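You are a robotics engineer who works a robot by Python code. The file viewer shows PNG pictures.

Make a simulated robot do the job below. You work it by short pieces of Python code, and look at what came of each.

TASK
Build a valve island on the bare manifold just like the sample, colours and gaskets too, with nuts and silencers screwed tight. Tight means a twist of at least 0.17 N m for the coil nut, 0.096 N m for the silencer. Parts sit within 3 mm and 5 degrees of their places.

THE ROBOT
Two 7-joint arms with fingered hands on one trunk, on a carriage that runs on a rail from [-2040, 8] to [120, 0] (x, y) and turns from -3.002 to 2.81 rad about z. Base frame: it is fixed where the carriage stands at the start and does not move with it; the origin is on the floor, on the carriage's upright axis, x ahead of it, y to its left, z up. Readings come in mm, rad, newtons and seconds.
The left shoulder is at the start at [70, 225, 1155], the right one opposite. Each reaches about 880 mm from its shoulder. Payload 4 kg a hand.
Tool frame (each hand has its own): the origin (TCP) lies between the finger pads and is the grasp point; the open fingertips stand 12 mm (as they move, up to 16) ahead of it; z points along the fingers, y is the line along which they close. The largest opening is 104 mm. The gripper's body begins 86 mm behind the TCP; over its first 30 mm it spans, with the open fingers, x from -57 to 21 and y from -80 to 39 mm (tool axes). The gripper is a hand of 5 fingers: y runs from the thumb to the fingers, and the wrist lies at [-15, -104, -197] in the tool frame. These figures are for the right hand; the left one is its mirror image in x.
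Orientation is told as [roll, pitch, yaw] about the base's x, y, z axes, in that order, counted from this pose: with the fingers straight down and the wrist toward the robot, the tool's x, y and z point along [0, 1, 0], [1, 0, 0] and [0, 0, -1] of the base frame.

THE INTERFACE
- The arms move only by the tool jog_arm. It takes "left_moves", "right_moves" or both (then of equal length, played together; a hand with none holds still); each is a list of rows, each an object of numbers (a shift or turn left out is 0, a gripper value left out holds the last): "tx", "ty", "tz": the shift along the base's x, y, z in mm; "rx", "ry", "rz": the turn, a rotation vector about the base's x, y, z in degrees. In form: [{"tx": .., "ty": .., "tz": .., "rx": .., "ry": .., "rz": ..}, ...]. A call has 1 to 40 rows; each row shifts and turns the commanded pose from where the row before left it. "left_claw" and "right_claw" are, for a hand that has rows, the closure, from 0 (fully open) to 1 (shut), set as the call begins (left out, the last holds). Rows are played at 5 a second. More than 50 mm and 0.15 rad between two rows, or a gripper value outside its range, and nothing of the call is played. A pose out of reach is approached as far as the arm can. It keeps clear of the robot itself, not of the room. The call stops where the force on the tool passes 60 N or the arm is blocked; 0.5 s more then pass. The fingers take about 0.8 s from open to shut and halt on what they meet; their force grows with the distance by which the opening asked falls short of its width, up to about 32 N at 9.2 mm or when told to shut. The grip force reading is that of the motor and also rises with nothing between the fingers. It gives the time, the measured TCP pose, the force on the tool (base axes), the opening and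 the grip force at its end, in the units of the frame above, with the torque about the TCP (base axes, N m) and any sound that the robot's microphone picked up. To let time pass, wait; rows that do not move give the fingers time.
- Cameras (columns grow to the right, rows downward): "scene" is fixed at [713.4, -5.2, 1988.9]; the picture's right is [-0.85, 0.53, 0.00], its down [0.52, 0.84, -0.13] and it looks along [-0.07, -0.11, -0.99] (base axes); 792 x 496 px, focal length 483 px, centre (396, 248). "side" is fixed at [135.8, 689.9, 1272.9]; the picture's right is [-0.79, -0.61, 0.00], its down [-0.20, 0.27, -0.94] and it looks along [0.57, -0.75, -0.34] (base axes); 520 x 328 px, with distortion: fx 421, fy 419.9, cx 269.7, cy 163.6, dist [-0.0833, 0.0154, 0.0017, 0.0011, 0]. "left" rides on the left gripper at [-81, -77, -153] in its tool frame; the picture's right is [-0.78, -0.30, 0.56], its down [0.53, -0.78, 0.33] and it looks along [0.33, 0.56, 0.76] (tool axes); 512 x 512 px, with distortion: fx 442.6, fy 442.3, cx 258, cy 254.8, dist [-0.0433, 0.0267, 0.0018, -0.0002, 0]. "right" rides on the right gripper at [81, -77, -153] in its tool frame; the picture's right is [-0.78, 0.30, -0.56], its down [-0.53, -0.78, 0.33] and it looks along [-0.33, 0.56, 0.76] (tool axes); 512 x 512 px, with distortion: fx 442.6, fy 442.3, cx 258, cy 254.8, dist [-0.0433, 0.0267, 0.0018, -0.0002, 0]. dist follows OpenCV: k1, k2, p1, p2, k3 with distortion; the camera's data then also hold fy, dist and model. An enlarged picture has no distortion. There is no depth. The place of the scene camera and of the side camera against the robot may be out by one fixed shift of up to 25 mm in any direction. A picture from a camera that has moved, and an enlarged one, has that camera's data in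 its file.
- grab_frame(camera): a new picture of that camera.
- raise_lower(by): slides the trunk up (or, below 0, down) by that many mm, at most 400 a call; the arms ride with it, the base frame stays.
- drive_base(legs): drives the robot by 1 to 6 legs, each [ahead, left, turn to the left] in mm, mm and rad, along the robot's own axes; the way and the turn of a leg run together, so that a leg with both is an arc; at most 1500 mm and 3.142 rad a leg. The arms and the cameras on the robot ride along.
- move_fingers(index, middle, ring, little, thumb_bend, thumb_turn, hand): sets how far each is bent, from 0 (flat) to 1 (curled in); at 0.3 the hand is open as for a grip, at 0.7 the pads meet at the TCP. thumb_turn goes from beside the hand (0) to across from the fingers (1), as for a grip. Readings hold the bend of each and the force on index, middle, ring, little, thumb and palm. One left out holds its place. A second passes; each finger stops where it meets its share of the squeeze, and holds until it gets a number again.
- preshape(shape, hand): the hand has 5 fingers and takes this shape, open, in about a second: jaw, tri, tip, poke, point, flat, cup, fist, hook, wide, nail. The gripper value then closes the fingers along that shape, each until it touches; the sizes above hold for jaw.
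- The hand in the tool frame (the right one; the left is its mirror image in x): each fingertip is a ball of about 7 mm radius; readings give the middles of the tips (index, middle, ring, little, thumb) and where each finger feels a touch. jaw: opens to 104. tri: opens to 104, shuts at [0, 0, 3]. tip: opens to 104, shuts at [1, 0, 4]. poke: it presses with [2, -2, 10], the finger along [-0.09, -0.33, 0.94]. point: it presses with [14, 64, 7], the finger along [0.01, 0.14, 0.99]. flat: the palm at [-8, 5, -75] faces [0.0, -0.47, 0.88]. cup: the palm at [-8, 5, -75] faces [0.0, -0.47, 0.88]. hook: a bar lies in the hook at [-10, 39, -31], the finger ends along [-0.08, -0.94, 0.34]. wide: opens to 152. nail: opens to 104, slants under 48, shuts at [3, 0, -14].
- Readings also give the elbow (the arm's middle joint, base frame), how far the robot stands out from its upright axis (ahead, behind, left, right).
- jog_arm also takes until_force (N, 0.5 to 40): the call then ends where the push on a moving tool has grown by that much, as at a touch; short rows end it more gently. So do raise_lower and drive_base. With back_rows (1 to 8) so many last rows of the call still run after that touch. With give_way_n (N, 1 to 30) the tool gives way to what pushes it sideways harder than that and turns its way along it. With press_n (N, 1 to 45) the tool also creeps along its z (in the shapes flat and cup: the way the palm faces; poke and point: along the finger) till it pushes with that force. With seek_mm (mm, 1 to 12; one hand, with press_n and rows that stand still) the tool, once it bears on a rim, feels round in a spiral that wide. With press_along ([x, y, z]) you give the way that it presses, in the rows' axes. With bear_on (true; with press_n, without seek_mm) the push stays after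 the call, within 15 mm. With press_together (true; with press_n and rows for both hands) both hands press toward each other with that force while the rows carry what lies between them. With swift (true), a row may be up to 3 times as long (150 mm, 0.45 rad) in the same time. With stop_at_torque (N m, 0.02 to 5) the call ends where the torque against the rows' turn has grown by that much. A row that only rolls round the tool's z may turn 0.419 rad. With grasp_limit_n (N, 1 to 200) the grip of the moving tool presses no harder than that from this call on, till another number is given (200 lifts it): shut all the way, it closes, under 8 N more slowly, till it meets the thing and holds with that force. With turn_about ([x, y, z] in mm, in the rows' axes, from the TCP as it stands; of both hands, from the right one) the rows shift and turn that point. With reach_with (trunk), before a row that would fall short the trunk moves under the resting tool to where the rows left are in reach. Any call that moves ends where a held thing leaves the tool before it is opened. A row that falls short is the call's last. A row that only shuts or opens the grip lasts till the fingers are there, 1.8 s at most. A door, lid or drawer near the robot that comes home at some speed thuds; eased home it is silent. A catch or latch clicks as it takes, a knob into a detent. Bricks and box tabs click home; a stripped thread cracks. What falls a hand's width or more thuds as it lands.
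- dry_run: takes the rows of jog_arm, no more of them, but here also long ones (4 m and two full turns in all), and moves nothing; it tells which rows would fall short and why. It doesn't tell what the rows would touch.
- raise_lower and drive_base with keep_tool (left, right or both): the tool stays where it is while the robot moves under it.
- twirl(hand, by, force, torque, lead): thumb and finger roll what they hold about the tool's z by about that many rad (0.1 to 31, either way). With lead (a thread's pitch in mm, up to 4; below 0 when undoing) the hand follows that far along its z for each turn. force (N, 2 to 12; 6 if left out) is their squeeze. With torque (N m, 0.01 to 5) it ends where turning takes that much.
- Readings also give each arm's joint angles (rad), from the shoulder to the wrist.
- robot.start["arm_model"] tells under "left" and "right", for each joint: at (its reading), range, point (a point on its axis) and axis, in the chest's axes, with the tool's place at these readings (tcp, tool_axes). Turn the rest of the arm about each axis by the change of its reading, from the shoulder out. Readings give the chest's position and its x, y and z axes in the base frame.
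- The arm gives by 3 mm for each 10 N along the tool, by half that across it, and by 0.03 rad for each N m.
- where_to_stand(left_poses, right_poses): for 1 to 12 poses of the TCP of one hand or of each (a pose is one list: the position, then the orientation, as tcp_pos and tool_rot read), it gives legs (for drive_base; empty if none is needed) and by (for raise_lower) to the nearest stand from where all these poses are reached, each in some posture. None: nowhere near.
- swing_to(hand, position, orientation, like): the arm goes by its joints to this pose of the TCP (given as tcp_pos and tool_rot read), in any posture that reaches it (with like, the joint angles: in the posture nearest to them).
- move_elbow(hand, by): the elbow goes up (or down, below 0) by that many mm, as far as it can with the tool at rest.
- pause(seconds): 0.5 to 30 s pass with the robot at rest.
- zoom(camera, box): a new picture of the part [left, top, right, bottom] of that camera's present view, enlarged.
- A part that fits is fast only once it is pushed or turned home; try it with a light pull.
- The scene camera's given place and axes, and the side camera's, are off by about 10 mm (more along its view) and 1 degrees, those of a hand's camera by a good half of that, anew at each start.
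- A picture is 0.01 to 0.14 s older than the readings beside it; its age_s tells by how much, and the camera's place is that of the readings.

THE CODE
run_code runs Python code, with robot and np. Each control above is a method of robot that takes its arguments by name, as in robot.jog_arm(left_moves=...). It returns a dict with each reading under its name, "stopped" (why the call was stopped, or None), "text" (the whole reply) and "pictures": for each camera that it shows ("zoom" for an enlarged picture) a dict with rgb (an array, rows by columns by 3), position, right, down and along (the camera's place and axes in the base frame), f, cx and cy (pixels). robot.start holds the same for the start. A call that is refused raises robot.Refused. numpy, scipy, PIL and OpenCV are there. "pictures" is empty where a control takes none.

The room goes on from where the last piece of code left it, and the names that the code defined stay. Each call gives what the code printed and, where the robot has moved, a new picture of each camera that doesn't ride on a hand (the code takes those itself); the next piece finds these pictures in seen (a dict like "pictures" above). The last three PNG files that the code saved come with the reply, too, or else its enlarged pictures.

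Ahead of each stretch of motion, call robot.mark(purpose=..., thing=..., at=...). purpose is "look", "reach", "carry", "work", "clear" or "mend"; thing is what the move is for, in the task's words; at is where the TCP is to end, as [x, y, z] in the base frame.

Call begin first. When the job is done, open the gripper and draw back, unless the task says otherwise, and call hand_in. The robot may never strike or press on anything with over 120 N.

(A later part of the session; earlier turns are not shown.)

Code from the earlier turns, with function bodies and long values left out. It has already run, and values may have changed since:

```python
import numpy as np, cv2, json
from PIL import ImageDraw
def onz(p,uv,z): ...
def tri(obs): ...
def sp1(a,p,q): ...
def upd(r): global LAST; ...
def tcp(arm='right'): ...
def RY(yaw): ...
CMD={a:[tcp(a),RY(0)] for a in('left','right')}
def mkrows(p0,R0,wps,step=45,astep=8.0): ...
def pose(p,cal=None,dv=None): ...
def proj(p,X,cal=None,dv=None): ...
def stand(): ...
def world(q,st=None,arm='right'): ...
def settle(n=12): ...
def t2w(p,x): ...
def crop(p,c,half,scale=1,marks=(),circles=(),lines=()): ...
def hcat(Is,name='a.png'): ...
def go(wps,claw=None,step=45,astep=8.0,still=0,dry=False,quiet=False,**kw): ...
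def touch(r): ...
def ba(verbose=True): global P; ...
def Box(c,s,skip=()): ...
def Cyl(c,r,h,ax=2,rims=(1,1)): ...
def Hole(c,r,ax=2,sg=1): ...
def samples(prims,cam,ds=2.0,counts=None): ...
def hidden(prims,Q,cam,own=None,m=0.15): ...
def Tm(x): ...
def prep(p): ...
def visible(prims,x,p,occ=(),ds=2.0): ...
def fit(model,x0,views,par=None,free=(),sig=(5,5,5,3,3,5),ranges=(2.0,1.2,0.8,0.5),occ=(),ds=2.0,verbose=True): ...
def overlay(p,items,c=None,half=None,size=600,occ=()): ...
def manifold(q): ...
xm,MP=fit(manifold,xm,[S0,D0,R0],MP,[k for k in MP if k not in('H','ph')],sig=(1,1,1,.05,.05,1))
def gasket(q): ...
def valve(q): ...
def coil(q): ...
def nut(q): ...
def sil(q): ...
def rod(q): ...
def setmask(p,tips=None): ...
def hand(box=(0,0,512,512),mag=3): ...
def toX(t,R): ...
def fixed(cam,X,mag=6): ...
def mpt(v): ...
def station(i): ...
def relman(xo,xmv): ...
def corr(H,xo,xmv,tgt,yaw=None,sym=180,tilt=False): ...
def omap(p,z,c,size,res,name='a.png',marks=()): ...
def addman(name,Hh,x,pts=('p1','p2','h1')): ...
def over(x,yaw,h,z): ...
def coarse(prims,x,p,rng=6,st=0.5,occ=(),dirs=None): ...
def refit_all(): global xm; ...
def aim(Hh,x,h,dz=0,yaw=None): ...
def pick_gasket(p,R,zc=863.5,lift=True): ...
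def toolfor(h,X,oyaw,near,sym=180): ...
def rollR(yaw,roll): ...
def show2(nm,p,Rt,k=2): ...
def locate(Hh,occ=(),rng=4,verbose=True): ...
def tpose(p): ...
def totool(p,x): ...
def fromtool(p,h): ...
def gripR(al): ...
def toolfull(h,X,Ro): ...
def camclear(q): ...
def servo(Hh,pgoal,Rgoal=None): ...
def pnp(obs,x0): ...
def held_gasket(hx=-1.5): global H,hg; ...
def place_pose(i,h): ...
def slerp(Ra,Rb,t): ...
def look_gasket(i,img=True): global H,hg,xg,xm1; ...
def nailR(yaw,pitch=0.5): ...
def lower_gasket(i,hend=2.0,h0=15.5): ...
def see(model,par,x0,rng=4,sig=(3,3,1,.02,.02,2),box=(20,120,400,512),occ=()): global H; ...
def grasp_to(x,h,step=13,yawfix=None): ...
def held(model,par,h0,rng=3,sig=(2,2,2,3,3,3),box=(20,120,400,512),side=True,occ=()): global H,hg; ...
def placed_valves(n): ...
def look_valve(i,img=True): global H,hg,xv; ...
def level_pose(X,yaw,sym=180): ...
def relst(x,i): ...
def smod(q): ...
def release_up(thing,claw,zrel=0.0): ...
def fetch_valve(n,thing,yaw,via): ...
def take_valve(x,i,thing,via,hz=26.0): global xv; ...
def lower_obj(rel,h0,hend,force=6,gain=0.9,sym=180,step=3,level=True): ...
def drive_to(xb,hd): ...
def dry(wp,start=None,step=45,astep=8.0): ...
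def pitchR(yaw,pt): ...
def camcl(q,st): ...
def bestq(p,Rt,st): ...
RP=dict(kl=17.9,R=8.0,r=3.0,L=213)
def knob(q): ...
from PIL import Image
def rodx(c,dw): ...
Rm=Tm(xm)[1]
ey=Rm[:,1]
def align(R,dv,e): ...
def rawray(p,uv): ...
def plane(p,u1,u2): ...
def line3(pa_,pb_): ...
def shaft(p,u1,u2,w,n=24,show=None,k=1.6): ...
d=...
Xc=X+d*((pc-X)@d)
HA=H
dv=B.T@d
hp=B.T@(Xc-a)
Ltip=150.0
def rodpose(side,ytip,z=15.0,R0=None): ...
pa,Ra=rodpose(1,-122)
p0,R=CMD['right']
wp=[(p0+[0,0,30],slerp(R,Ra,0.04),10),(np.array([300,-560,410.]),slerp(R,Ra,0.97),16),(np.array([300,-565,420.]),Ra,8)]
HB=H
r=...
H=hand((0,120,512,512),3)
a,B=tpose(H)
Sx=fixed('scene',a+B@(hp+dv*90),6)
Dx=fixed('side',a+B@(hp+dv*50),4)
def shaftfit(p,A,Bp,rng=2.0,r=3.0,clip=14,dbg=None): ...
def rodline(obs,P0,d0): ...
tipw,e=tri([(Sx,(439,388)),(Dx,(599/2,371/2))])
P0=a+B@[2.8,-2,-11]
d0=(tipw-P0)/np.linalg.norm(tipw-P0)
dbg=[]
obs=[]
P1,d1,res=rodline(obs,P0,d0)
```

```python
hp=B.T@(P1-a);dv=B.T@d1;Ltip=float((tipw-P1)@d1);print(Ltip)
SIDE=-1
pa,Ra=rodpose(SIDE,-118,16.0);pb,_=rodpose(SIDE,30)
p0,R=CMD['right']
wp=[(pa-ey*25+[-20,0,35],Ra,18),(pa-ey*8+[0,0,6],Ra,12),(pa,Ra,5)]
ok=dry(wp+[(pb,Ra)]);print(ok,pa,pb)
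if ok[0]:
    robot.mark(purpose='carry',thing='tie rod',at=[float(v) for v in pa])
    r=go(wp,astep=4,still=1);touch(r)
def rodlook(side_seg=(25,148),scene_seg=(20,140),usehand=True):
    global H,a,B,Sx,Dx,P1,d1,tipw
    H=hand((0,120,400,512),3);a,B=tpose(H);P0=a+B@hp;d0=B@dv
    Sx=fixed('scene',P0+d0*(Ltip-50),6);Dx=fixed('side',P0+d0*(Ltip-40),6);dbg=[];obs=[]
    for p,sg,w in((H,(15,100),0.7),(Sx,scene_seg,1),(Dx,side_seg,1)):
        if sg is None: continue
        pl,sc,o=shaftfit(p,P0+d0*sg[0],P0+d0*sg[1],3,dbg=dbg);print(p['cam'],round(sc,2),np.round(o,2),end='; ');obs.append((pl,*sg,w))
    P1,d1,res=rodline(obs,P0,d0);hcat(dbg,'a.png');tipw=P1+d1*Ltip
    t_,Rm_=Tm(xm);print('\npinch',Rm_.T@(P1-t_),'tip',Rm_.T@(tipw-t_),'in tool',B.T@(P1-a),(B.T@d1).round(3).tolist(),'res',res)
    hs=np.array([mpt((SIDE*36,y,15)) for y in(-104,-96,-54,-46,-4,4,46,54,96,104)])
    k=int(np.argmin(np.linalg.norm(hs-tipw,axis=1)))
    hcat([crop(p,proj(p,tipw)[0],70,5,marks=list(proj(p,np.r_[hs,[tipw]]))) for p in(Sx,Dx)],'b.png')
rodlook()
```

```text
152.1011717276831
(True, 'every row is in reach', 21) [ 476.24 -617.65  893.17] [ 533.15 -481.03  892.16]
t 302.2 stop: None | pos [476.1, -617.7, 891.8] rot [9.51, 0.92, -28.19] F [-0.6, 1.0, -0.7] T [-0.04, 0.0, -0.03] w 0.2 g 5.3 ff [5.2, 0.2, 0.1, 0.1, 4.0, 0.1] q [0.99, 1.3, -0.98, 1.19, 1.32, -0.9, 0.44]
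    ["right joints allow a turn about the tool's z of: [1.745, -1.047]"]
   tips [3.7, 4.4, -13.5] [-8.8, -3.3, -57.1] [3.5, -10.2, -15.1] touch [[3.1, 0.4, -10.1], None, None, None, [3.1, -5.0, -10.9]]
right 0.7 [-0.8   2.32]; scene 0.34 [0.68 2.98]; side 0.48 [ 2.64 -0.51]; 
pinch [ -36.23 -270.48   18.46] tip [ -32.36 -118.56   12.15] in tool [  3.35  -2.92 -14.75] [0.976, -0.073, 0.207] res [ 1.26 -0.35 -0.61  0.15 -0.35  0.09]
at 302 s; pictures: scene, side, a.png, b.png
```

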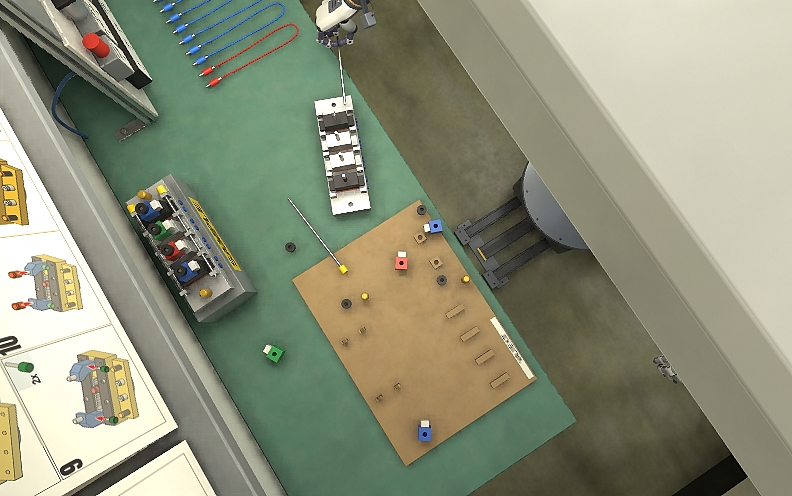

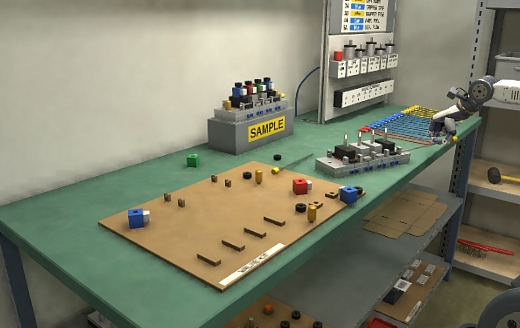

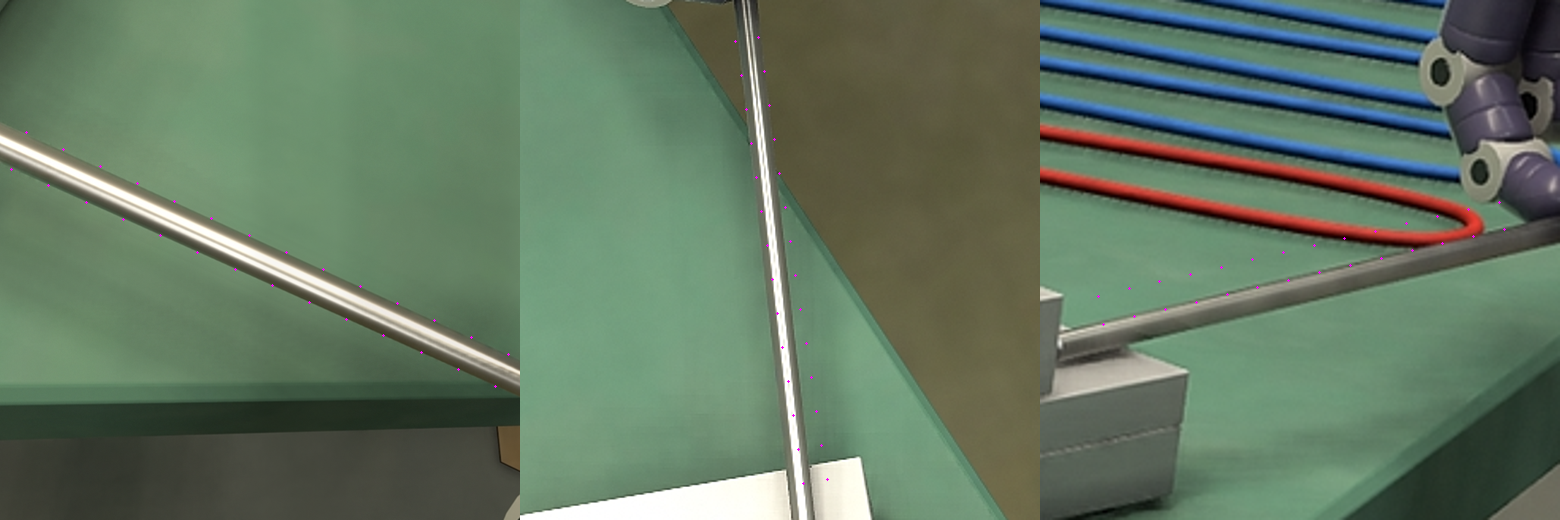

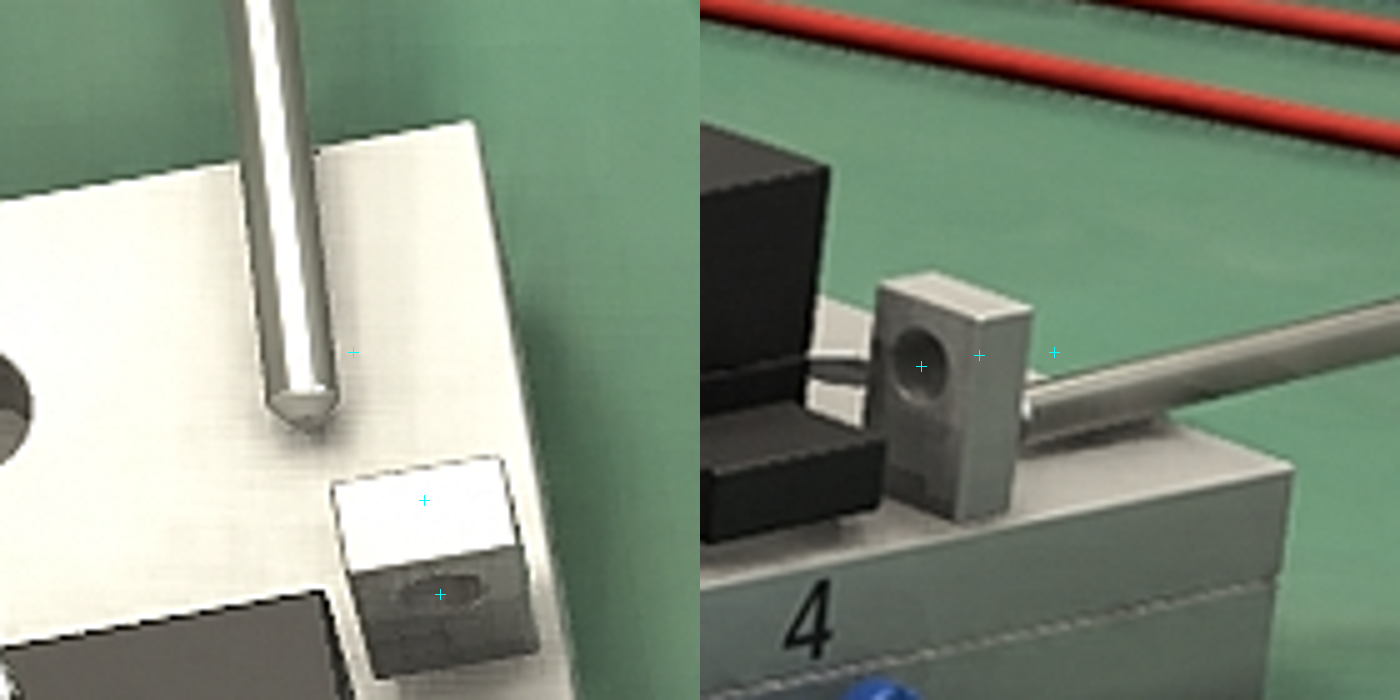

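```python
def refit(P0,d0,segs,rng=3):
    global P1,d1,tipw
    dbg=[];obs=[]
    for p,sg,w in segs:
        pl,sc,o=shaftfit(p,P0+d0*sg[0],P0+d0*sg[1],rng,dbg=dbg);print(p['cam'],round(sc,2),np.round(o,2),end='; ');obs.append((pl,*sg,w))
    P1,d1,res=rodline(obs,P0,d0);hcat(dbg,'a.png');tipw=P1+d1*Ltip
    t_,Rm_=Tm(xm);print('\npinch',Rm_.T@(P1-t_),'tip',Rm_.T@(tipw-t_),'in tool',B.T@(P1-a),(B.T@d1).round(3).tolist(),'res',res)
cS=proj(Sx,tipw)[0];uS=np.array([int(cS[0]-70),int(cS[1]-70)])+np.array([303,415])/5
tp=onz(Sx,uS,xm[2]+3.5);P0=a+B@[3,-2.5,-9.5];d0=(tp-P0);print(np.linalg.norm(d0));d0/=np.linalg.norm(d0)
refit(P0,d0,[(H,(15,100),0.7),(Sx,(20,140),1),(Dx,(25,140),1)])
Dp=fixed('side',P0,6);Sp=fixed('scene',P0,6)
hcat([crop(H,proj(H,P0)[0],130,2),crop(Dp,proj(Dp,P0)[0],65,4),crop(Sp,proj(Sp,P0)[0],65,4)],'b.png')
```

```text
152.78809122023108
right 0.75 [-0.31  0.43]; scene 0.59 [-0.45 -0.15]; side 0.77 [-0.99 -0.27]; 
pinch [ -36.11 -270.05   12.18] tip [ -27.29 -118.46    3.42] in tool [ 2.75 -2.73 -8.49] [0.974, -0.04, 0.222] res [-0.19 -0.47  0.18  0.16  0.1   0.08]
at 302 s; pictures: a.png, b.png
```

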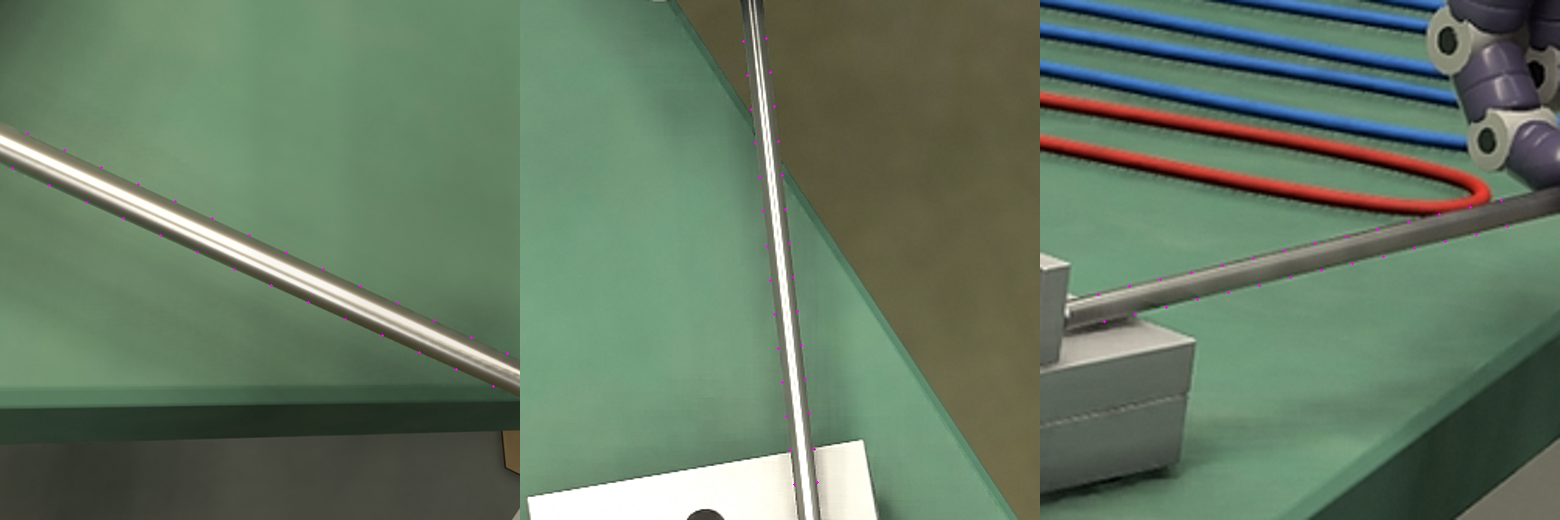

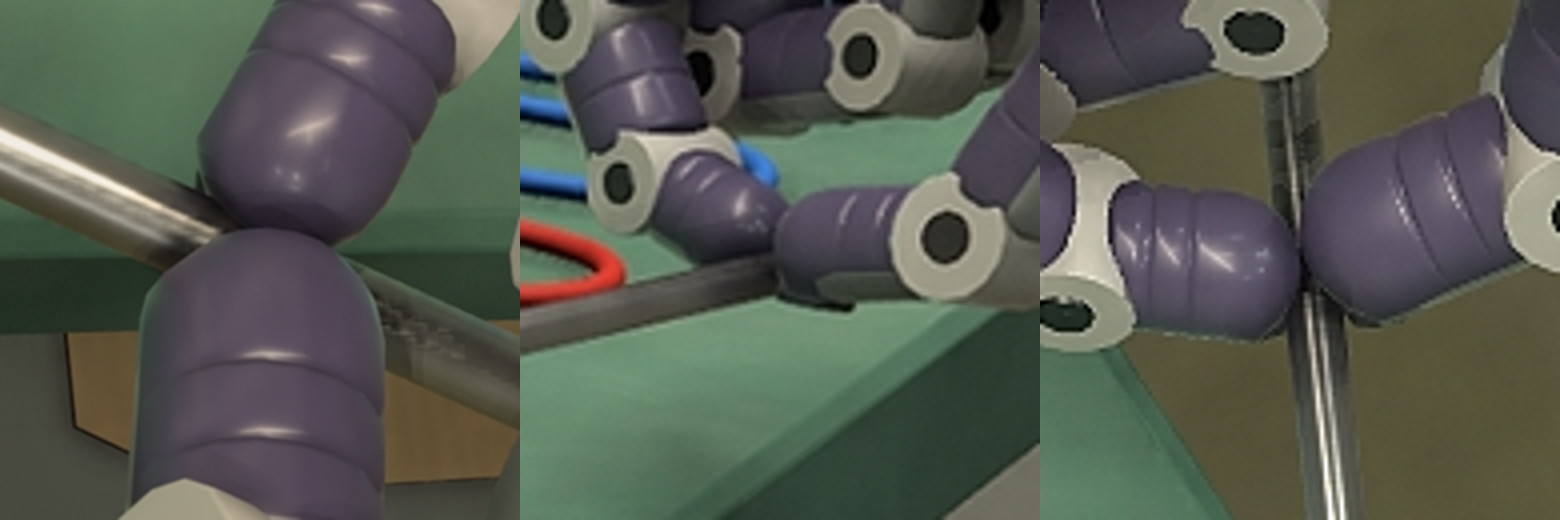

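```python
def aim(ytip,dz=0.0,dx=0.0,gain=1.0):
    """command that takes the measured rod line (P1,d1) to the row's line, its point at ytip"""
    p0,R=CMD['right'];Rn=align(R,R.T@d1,ey);Rd=Rn@R.T
    goal=mpt((SIDE*36+dx,ytip-Ltip,15+dz));return p0+(goal-P1)-(Rd-np.eye(3))@(P1-a),Rn
hp=B.T@(P1-a);dv=B.T@d1
pn,Rn=aim(-112,dz=0.5)
robot.mark(purpose='work',thing='tie rod',at=[float(v) for v in pn+ey*130])
r=go([(pn,Rn,2)],astep=1.0,still=1);touch(r)
rodlook(side_seg=(25,140))
```

```text
t 303.5 stop: None | pos [477.8, -612.1, 895.7] rot [13.12, 1.03, -24.81] F [0.9, 0.8, -1.3] T [0.01, 0.0, 0.01] w 0.2 g 5.1 ff [5.2, 0.0, 0.1, 0.0, 4.0, 0.1] q [0.97, 1.29, -0.95, 1.15, 1.45, -0.89, 0.31]
    ["right joints allow a turn about the tool's z of: [1.745, -0.873]"]
   tips [3.7, 4.4, -13.5] [-8.8, -3.3, -57.1] [3.5, -10.2, -15.1] touch [[2.3, -0.2, -10.3], None, None, None, [3.5, -5.4, -11.0]]
right 0.75 [0.31 0.79]; scene 0.65 [1.28 2.38]; side 0.72 [1.75 1.6 ]; 
pinch [ -37.39 -264.13   15.98] tip [ -35.68 -112.04   15.98] in tool [ 3.08 -2.21 -9.83] [0.974, -0.029, 0.227] res [ 0.61  0.76 -0.47 -0.25 -0.27 -0.13]
at 304 s; pictures: scene, side, a.png, b.png
```

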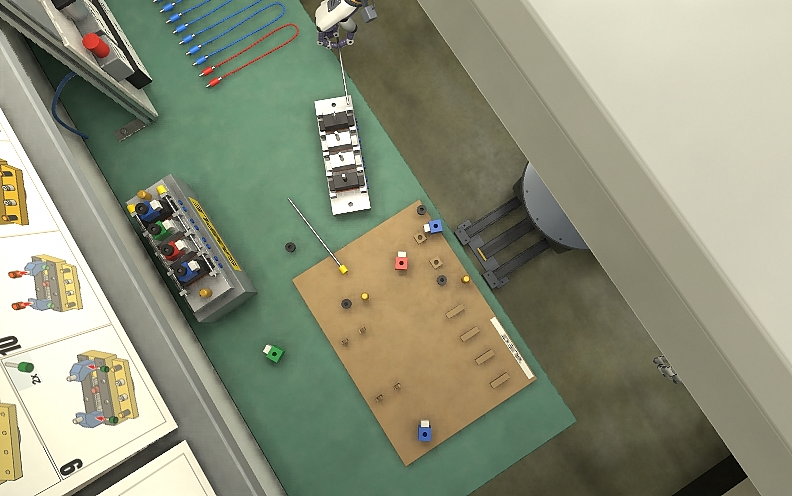

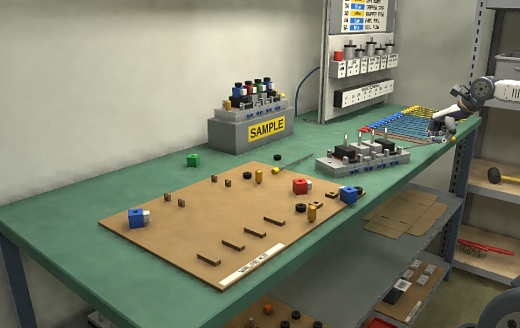

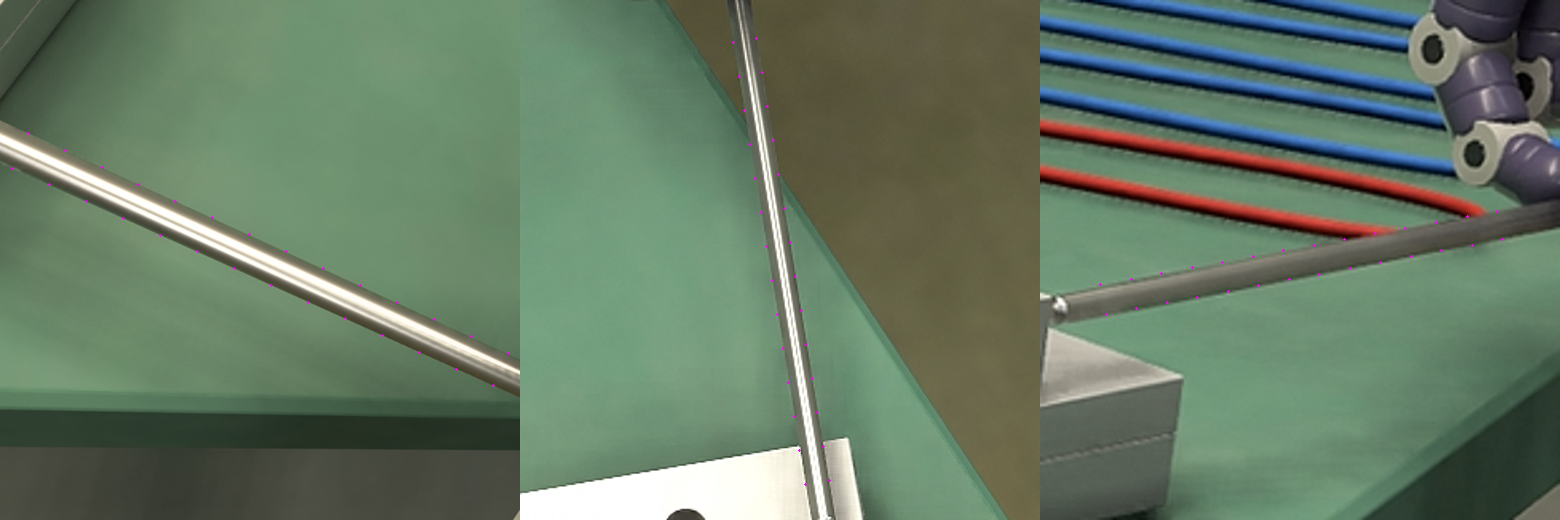

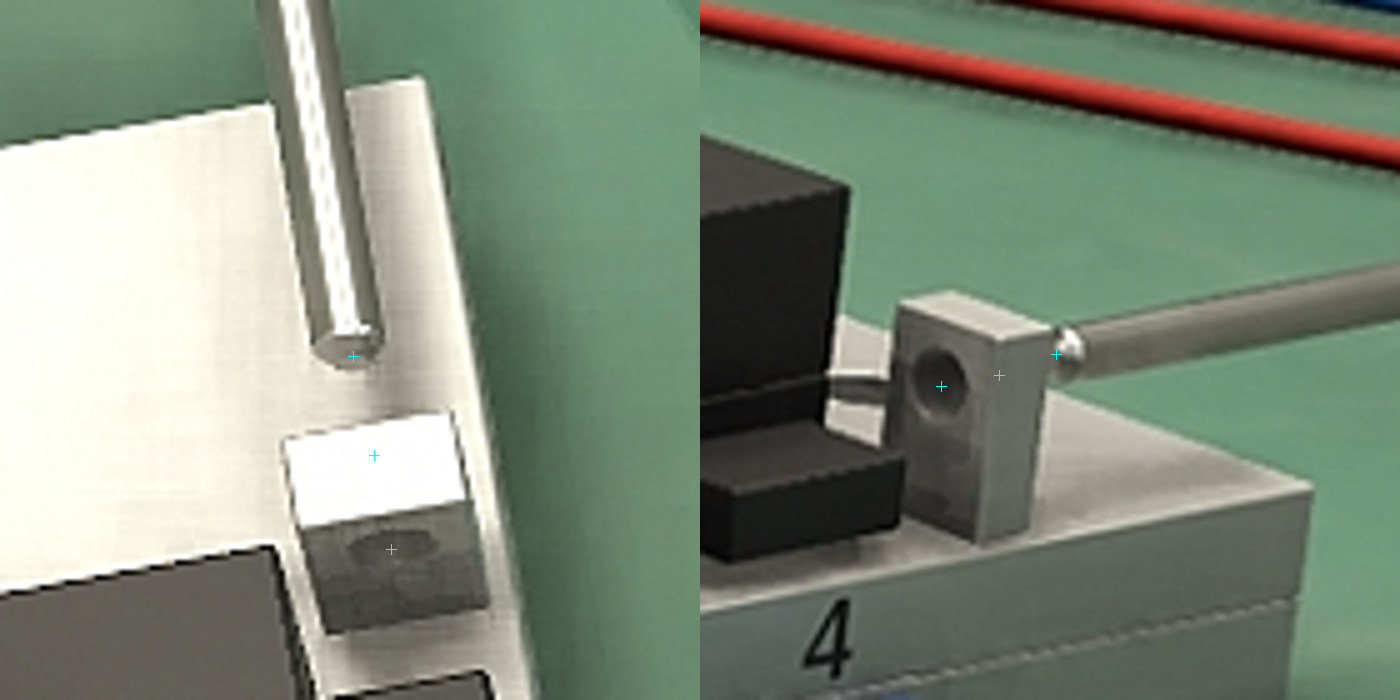

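```python
hp=B.T@(P1-a);dv=B.T@d1
p0,R=CMD['right'];ex=Rm[:,0]
r=go([(p0+ey*5+[0,0,-0.6],None,2.5),(p0+ey*14+[0,0,-0.6],None,2.5),(p0+ey*48+[0,0,-0.6]+ex*0.8,None,5)],until_force=3);touch(r)
rodlook(side_seg=(25,95),scene_seg=(20,95))
```

```text
t 306.7 stop: None | pos [498.8, -567.4, 895.5] rot [13.12, 1.03, -24.81] F [-0.4, 0.0, 0.1] T [-0.03, -0.01, -0.01] w 0.2 g 5.0 ff [5.2, 0.0, 0.1, 0.0, 3.9, 0.0] q [1.04, 1.26, -1.02, 1.24, 1.35, -0.9, 0.48]
    ["right joints allow a turn about the tool's z of: [1.745, -1.047]"]
   tips [3.7, 4.4, -13.5] [-8.8, -3.3, -57.1] [3.5, -10.2, -15.1] touch [[2.8, 0.2, -9.3], None, None, None, [3.5, -4.6, -10.6]]
right 0.76 [-0.94 -1.65]; scene 0.6 [ 0.15 -0.67]; side 0.73 [-1.19 -1.39]; 
pinch [ -35.65 -215.58   16.18] tip [-35.53 -63.48  16.36] in tool [ 2.76 -1.93 -8.42] [0.974, -0.039, 0.225] res [ 0.31  0.27 -0.16 -0.14 -0.1  -0.07]
at 307 s; pictures: scene, side, a.png, b.png
```

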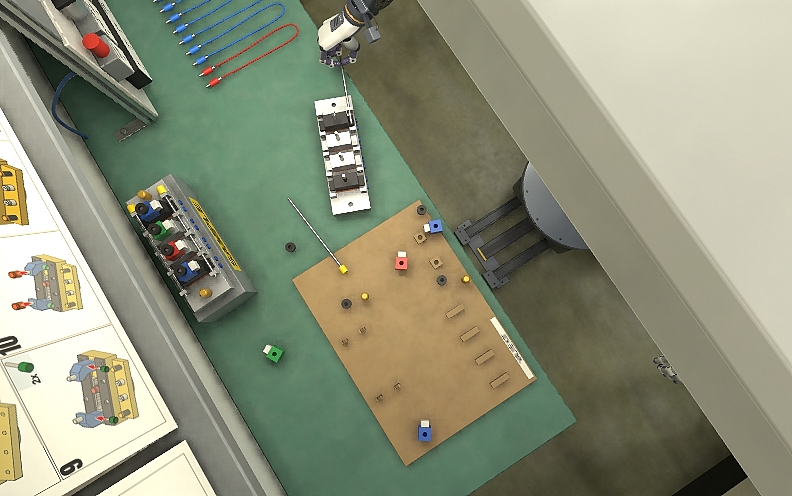

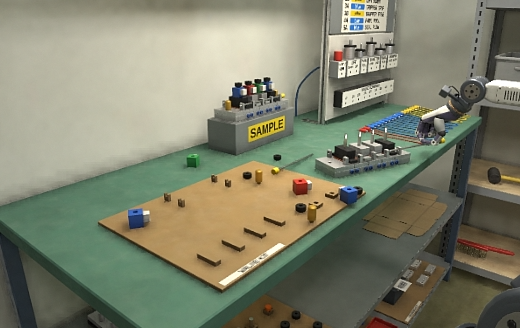

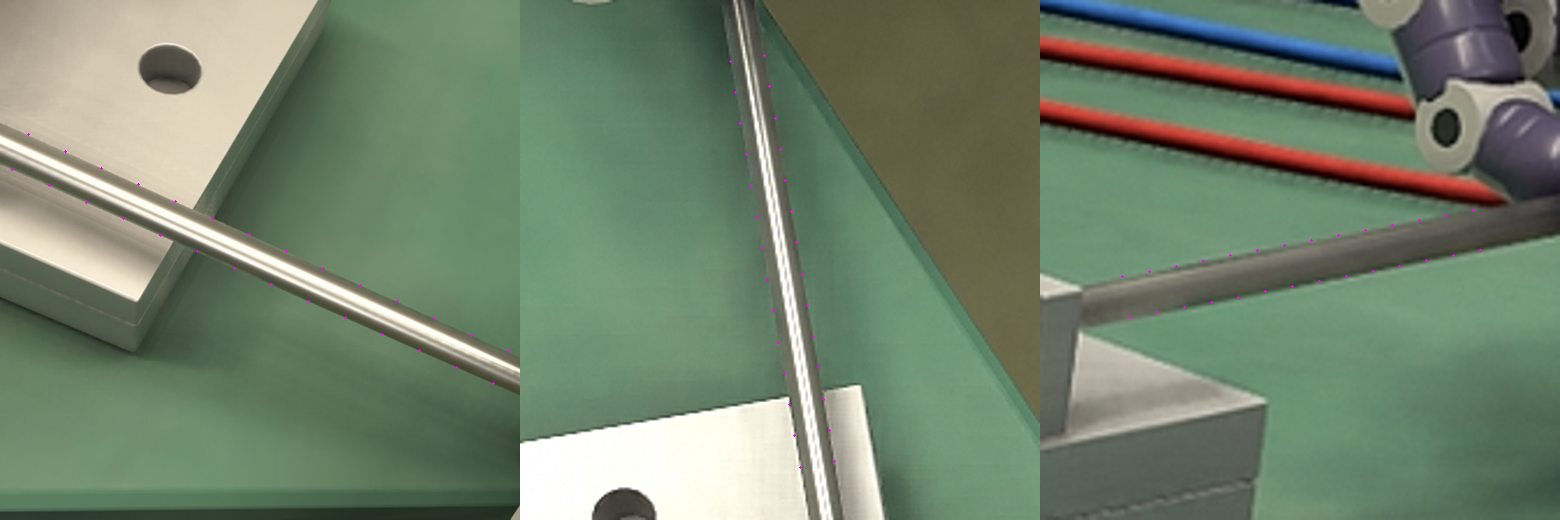

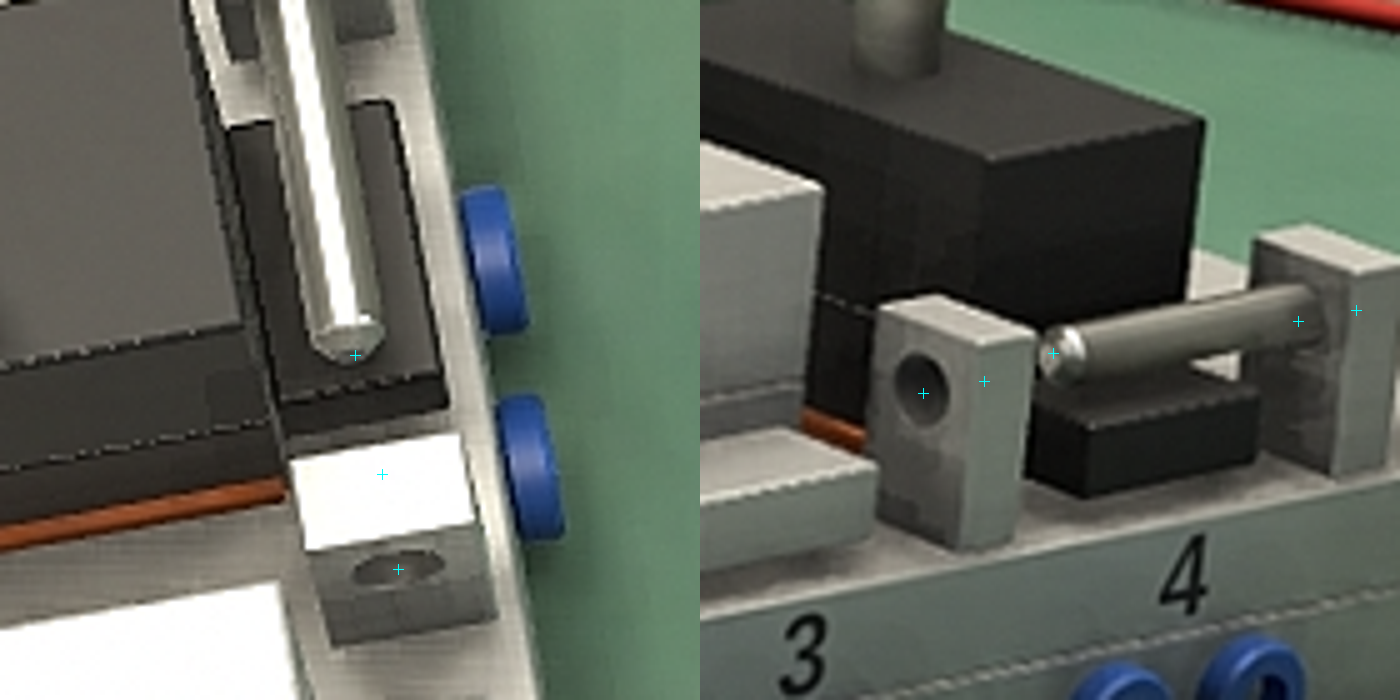

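```python
hp=B.T@(P1-a);dv=B.T@d1
p0,R=CMD['right'];c_=np.array([0,0,-0.8])-ex*0.4
r=go([(p0+ey*6+c_,None,3),(p0+ey*15+c_,None,3),(p0+ey*55+c_,None,5),(p0+ey*65+c_,None,3.4),(p0+ey*91+c_,None,5.2)],until_force=3.5);touch(r)
H=hand((0,120,400,512),3);locate(H);a,B=tpose(H);print(relman(toX(a+B@hp,np.eye(3)),xm)[:3])
Sx=fixed('scene',mpt((-20,-60,15)),4);Dx=fixed('side',mpt((-36,-70,15)),5)
Image.fromarray(H['rgb']).save('a.png');Image.fromarray(Sx['rgb']).save('b.png');Image.fromarray(Dx['rgb']).resize((1040,656),Image.BICUBIC).save('c.png')
```

```text
t 311.7 stop: None | pos [531.6, -484.7, 893.0] rot [13.12, 1.03, -24.81] F [0.1, 0.2, -0.7] T [-0.02, 0.0, 0.02] w 0.2 g 6.3 ff [6.9, 0.1, 0.1, 0.0, 5.8, 0.0] q [1.07, 1.14, -1.03, 1.35, 1.14, -0.97, 0.73]
    ["right joints allow a turn about the tool's z of: [1.745, -1.396]"]
   tips [3.7, 4.4, -13.5] [-7.1, -2.8, -57.4] [2.8, -9.9, -14.2] touch [[1.5, -0.5, -9.0], None, None, None, [3.7, -4.6, -11.3]]
view shift [-0.38  0.02  0.79] [-0.04 -0.1   0.03] true tcp [ 532.15 -483.91  893.9 ] cmd [ 532.76 -483.46  895.01]
[ -35.58 -125.37   13.87]
at 312 s; pictures: scene, side, a.png, b.png, c.png
```

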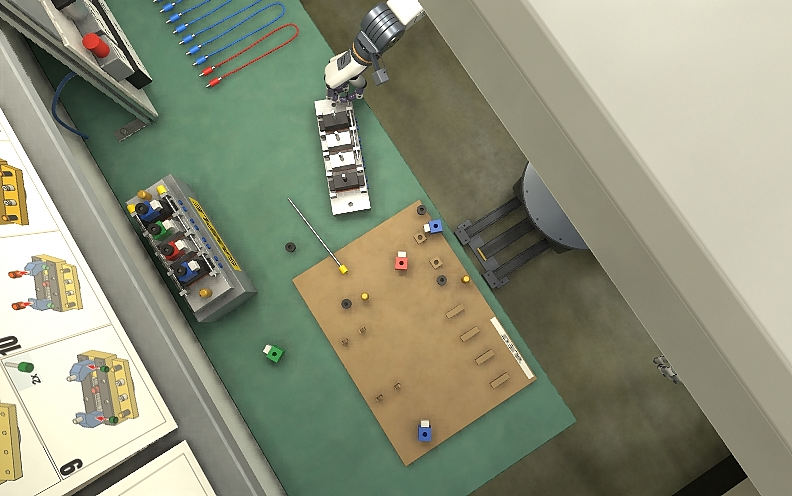

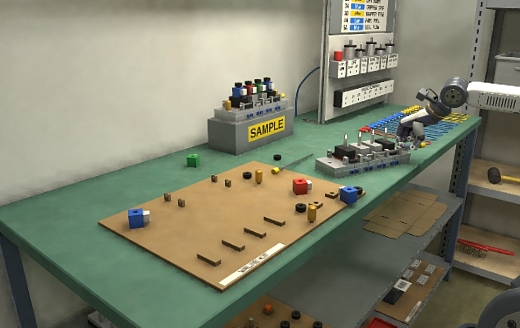

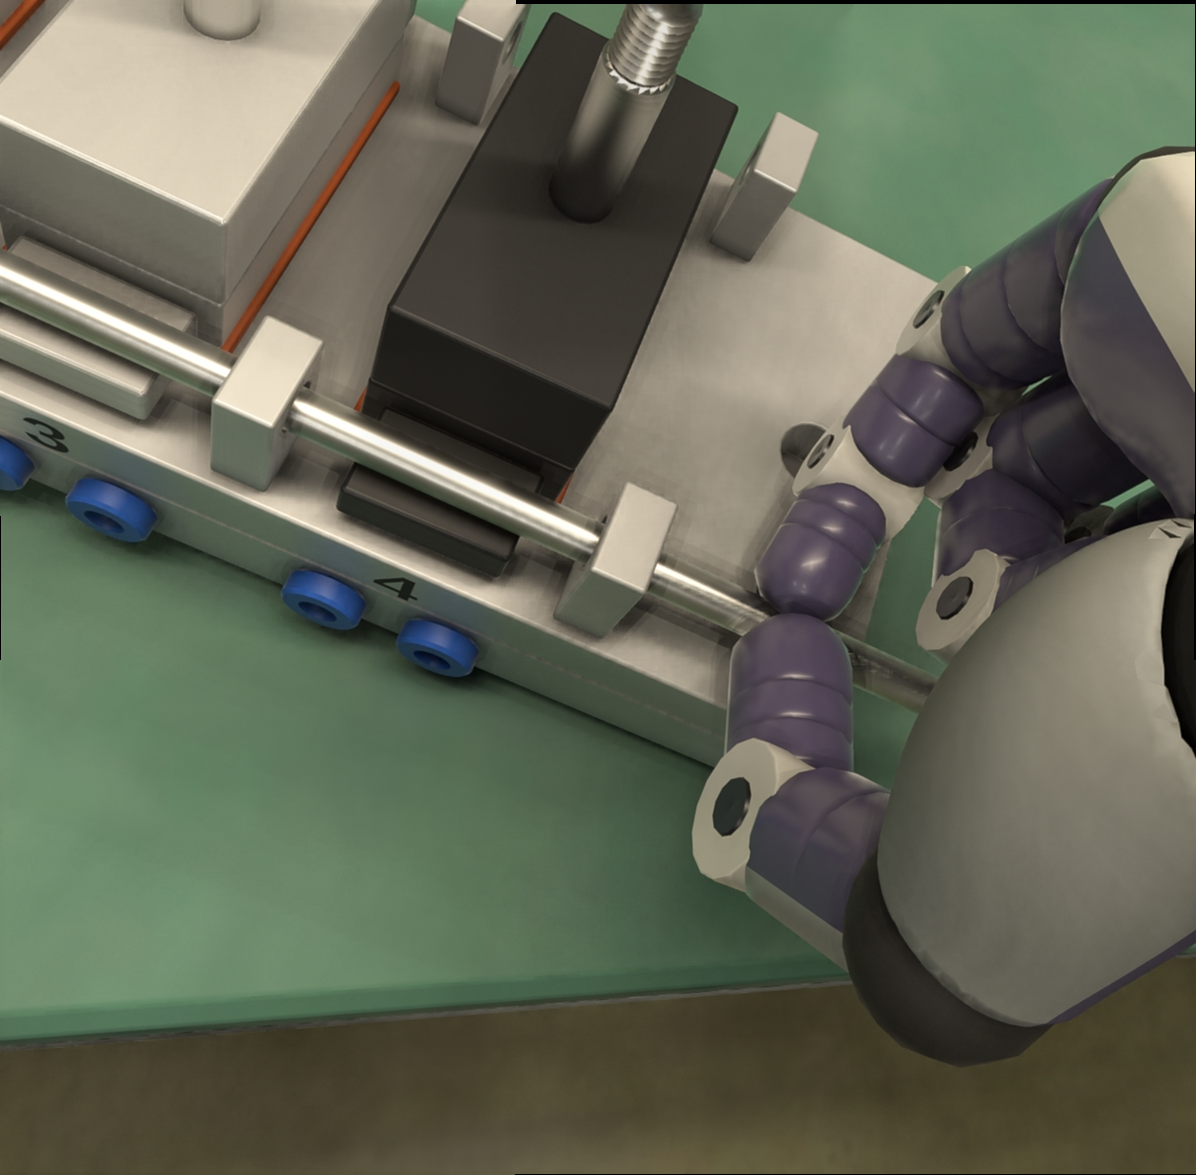

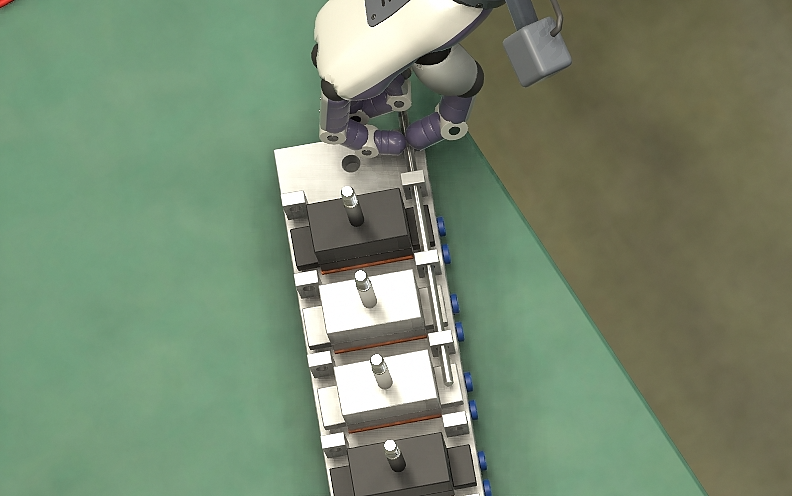

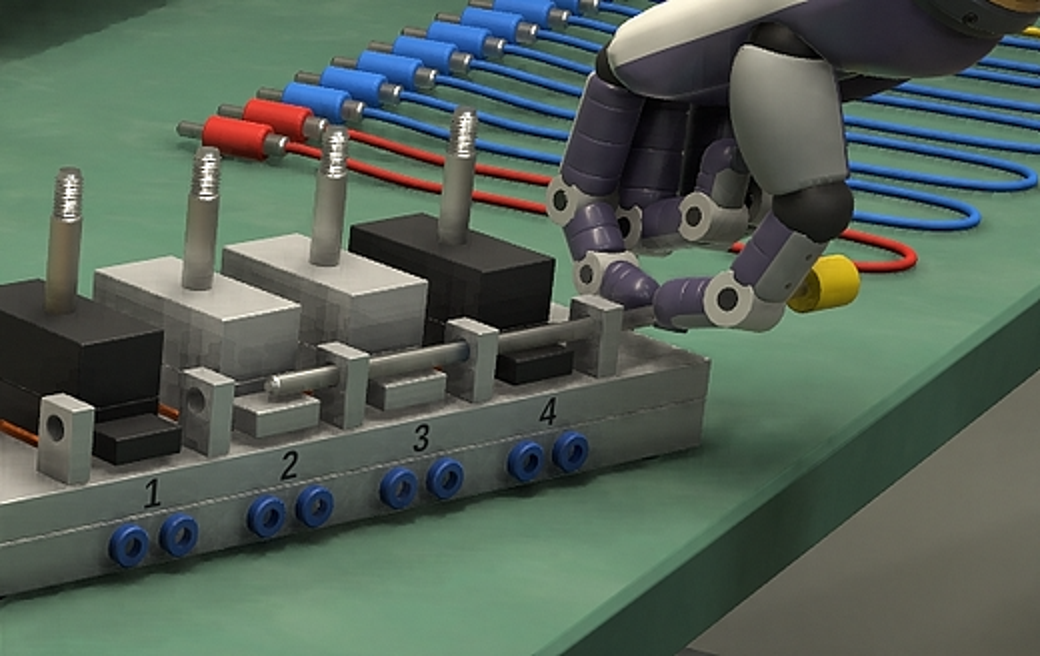

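```python
Sx=fixed('scene',mpt((-36,0,15)),6);Dx=fixed('side',mpt((-36,-195,15)),6)
xk,_=fit(knob,np.r_[mpt((-36,-195,14.8)),0,0,xm[5]],[Dx],RP,sig=(2,2,.3,.3,.1,.2),ranges=(3,2,1,.6));yk=relman(xk,xm)[1];print(relman(xk,xm))
overlay(Dx,[(knob(RP),xk)],half=60).save('a.png')
Rk=nailR(xm[5]);hkn=np.array([2.8,-1.0,-14.0])
def knobpose(y,dz=0): return mpt((SIDE*36,y,15+dz))-Rk@hkn+[0,0,0.7]
robot.mark(purpose='reach',thing='tie rod',at=[float(v) for v in knobpose(yk-1.5)])
r=go([],still=2,claw=0.73,grasp_limit_n=200,quiet=True)
r=go([(knobpose(-150,6),Rk,14),(knobpose(yk+12,5),Rk,18),(knobpose(yk-1.5),Rk,8)],astep=4);touch(r)
H=hand((0,120,400,512),3);locate(H);a,B=tpose(H)
x2,_=fit(knob,xk,[H],RP,sig=(2,2,.3,.3,.1,.2));print(totool(H,x2)[0],relman(x2,xm))
overlay(H,[(knob(RP),x2)],half=200).save('b.png')
```

```text
fit [ 502.76 -544.02  903.62   -0.03    0.    -22.56] sd [0.4  1.25 0.35 0.3  0.1  0.23] n [54] inl 0.94 {}
[ -37.86 -193.     14.73   -0.03    0.06    0.05]
t 315.2 stop: None | pos [503.1, -547.6, 890.4] rot [4.93, 0.4, -22.63] F [0.0, -0.7, -0.2] T [-0.01, 0.0, -0.01] w 29.2 g 0.0 ff [0.1, 0.0, 0.0, 0.1, 0.1, 0.0] q [1.05, 1.22, -1.03, 1.31, 1.15, -0.97, 0.55]
    ["right joints allow a turn about the tool's z of: [1.92, -1.222]"]
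   tips [1.9, 21.8, -14.2] [-7.7, -2.4, -47.7] [1.4, -21.8, -15.4] touch None
view shift [ 0.02  1.99 -0.27] [-0.19  0.09  0.08] true tcp [ 503.91 -547.21  890.58] cmd [ 504.11 -547.9   890.4 ]
fit [ 502.34 -546.35  903.4    -0.76   -0.    -22.6 ] sd [0.14 0.29 0.46 0.44 0.1  0.2 ] n [63] inl 0.78 {}
[  1.26  -1.91 -12.74] [ -37.35 -195.32   14.5    -0.76    0.06    0.02]
at 315 s; pictures: scene, side, a.png, b.png
```

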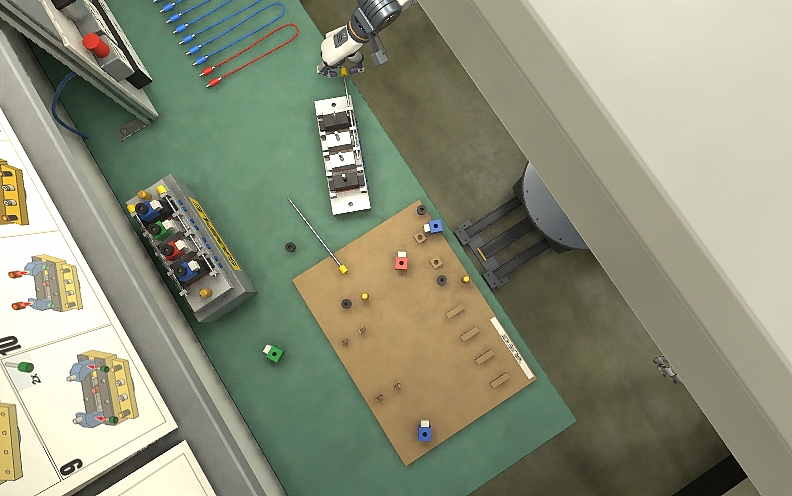

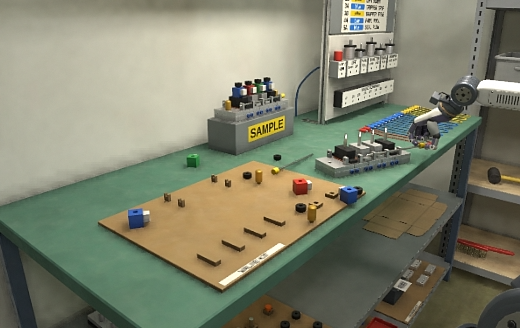

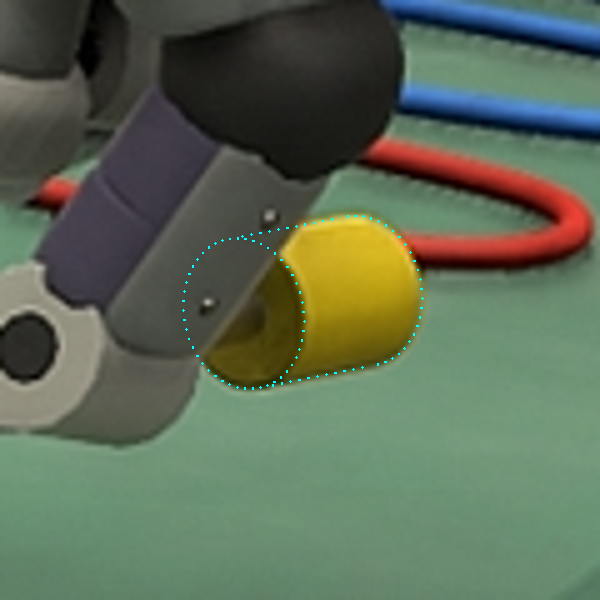

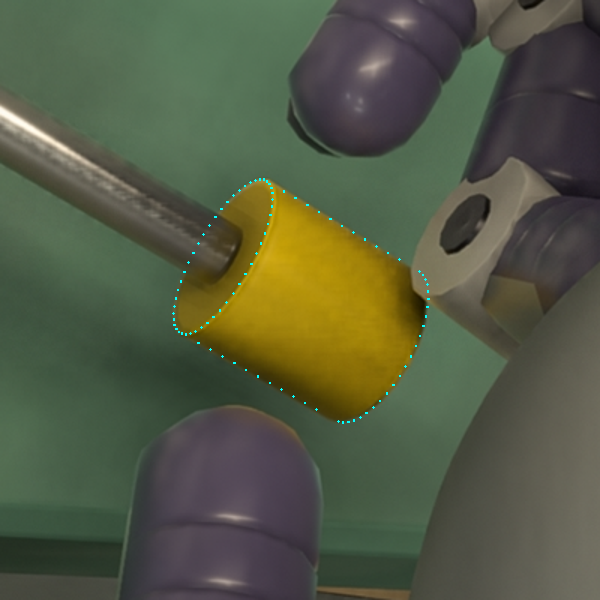

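```python
robot.mark(purpose='work',thing='tie rod',at=[float(v) for v in knobpose(-112.6)])
p0,R=CMD['right']
r=go([(p0-ey*1.0+[0,0,-0.5],None)],still=3,claw=1.0,grasp_limit_n=9);touch(r)
p0,R=CMD['right']
r=go([(p0+ey*16,None,5.4),(p0+ey*27,None,3.7),(p0+ey*66,None,5.6),(p0+ey*76,None,3.4),(p0+ey*88,None,2)],until_force=5);touch(r)
def rodcheck():
    global H,a,B,Sx,Dx
    H=hand((0,120,400,512),3);locate(H);a,B=tpose(H);print('pinch',relman(toX(a+B@hkn,np.eye(3)),xm)[:3])
    Sx=fixed('scene',mpt((0,0,15)),3);Dx=fixed('side',mpt((-36,0,15)),4)
    crop(H,(700,600),350,1.3).save('a.png');Image.fromarray(Sx['rgb']).resize((1584,992),Image.BICUBIC).save('b.png');Image.fromarray(Dx['rgb']).resize((1040,656),Image.BICUBIC).save('c.png')
rodcheck()
```

```text
t 316.4 stop: None | pos [502.0, -548.6, 889.7] rot [4.93, 0.52, -22.63] F [0.4, -0.4, 1.0] T [0.03, -0.01, 0.02] w 10.8 g 9.3 ff [6.1, 0.0, 0.0, 0.0, 6.2, 0.0] q [1.05, 1.22, -1.03, 1.31, 1.16, -0.97, 0.55]
    ["right joints allow a turn about the tool's z of: [1.92, -1.222]"]
   tips [3.2, 11.1, -13.7] [-8.3, -2.1, -49.4] [2.6, -14.6, -14.4] touch [[2.5, 6.3, -14.0], None, None, None, [3.8, -9.6, -15.1]]
t 321.8 stop: stopped in row 22 (right hand): the force on the tool changed by as much as was asked; the commanded pose now lies on the row's line, as far along as the tool got | pos [535.9, -474.0, 890.4] rot [5.04, 0.52, -22.63] F [0.3, -1.2, 0.7] T [0.04, 0.06, -0.01] w 9.5 g 8.9 ff [9.8, 0.1, 0.1, 0.1, 9.1, 0.1] q [1.11, 1.09, -1.07, 1.38, 1.01, -1.05, 0.74]
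    ["right joints allow a turn about the tool's z of: [1.745, -1.396]", "stopped in row 22 (right hand): the force on the tool changed by as much as was asked; the commanded pose now lies on the row's line, as far along as the tool got"]
   tips [5.5, 11.7, -13.7] [-8.3, -2.1, -58.7] [2.6, -13.7, -15.2] touch [[3.6, 7.7, -13.9], None, None, None, [3.1, -9.8, -14.4]]
view shift [ 0.13  0.78 -0.12] [-0.05 -0.05 -0.01] true tcp [ 535.   -472.68  889.95] cmd [ 535.9 -474.   890.4]
pinch [ -36.42 -113.19   15.26]
at 322 s; pictures: scene, side, a.png, b.png, c.png
```

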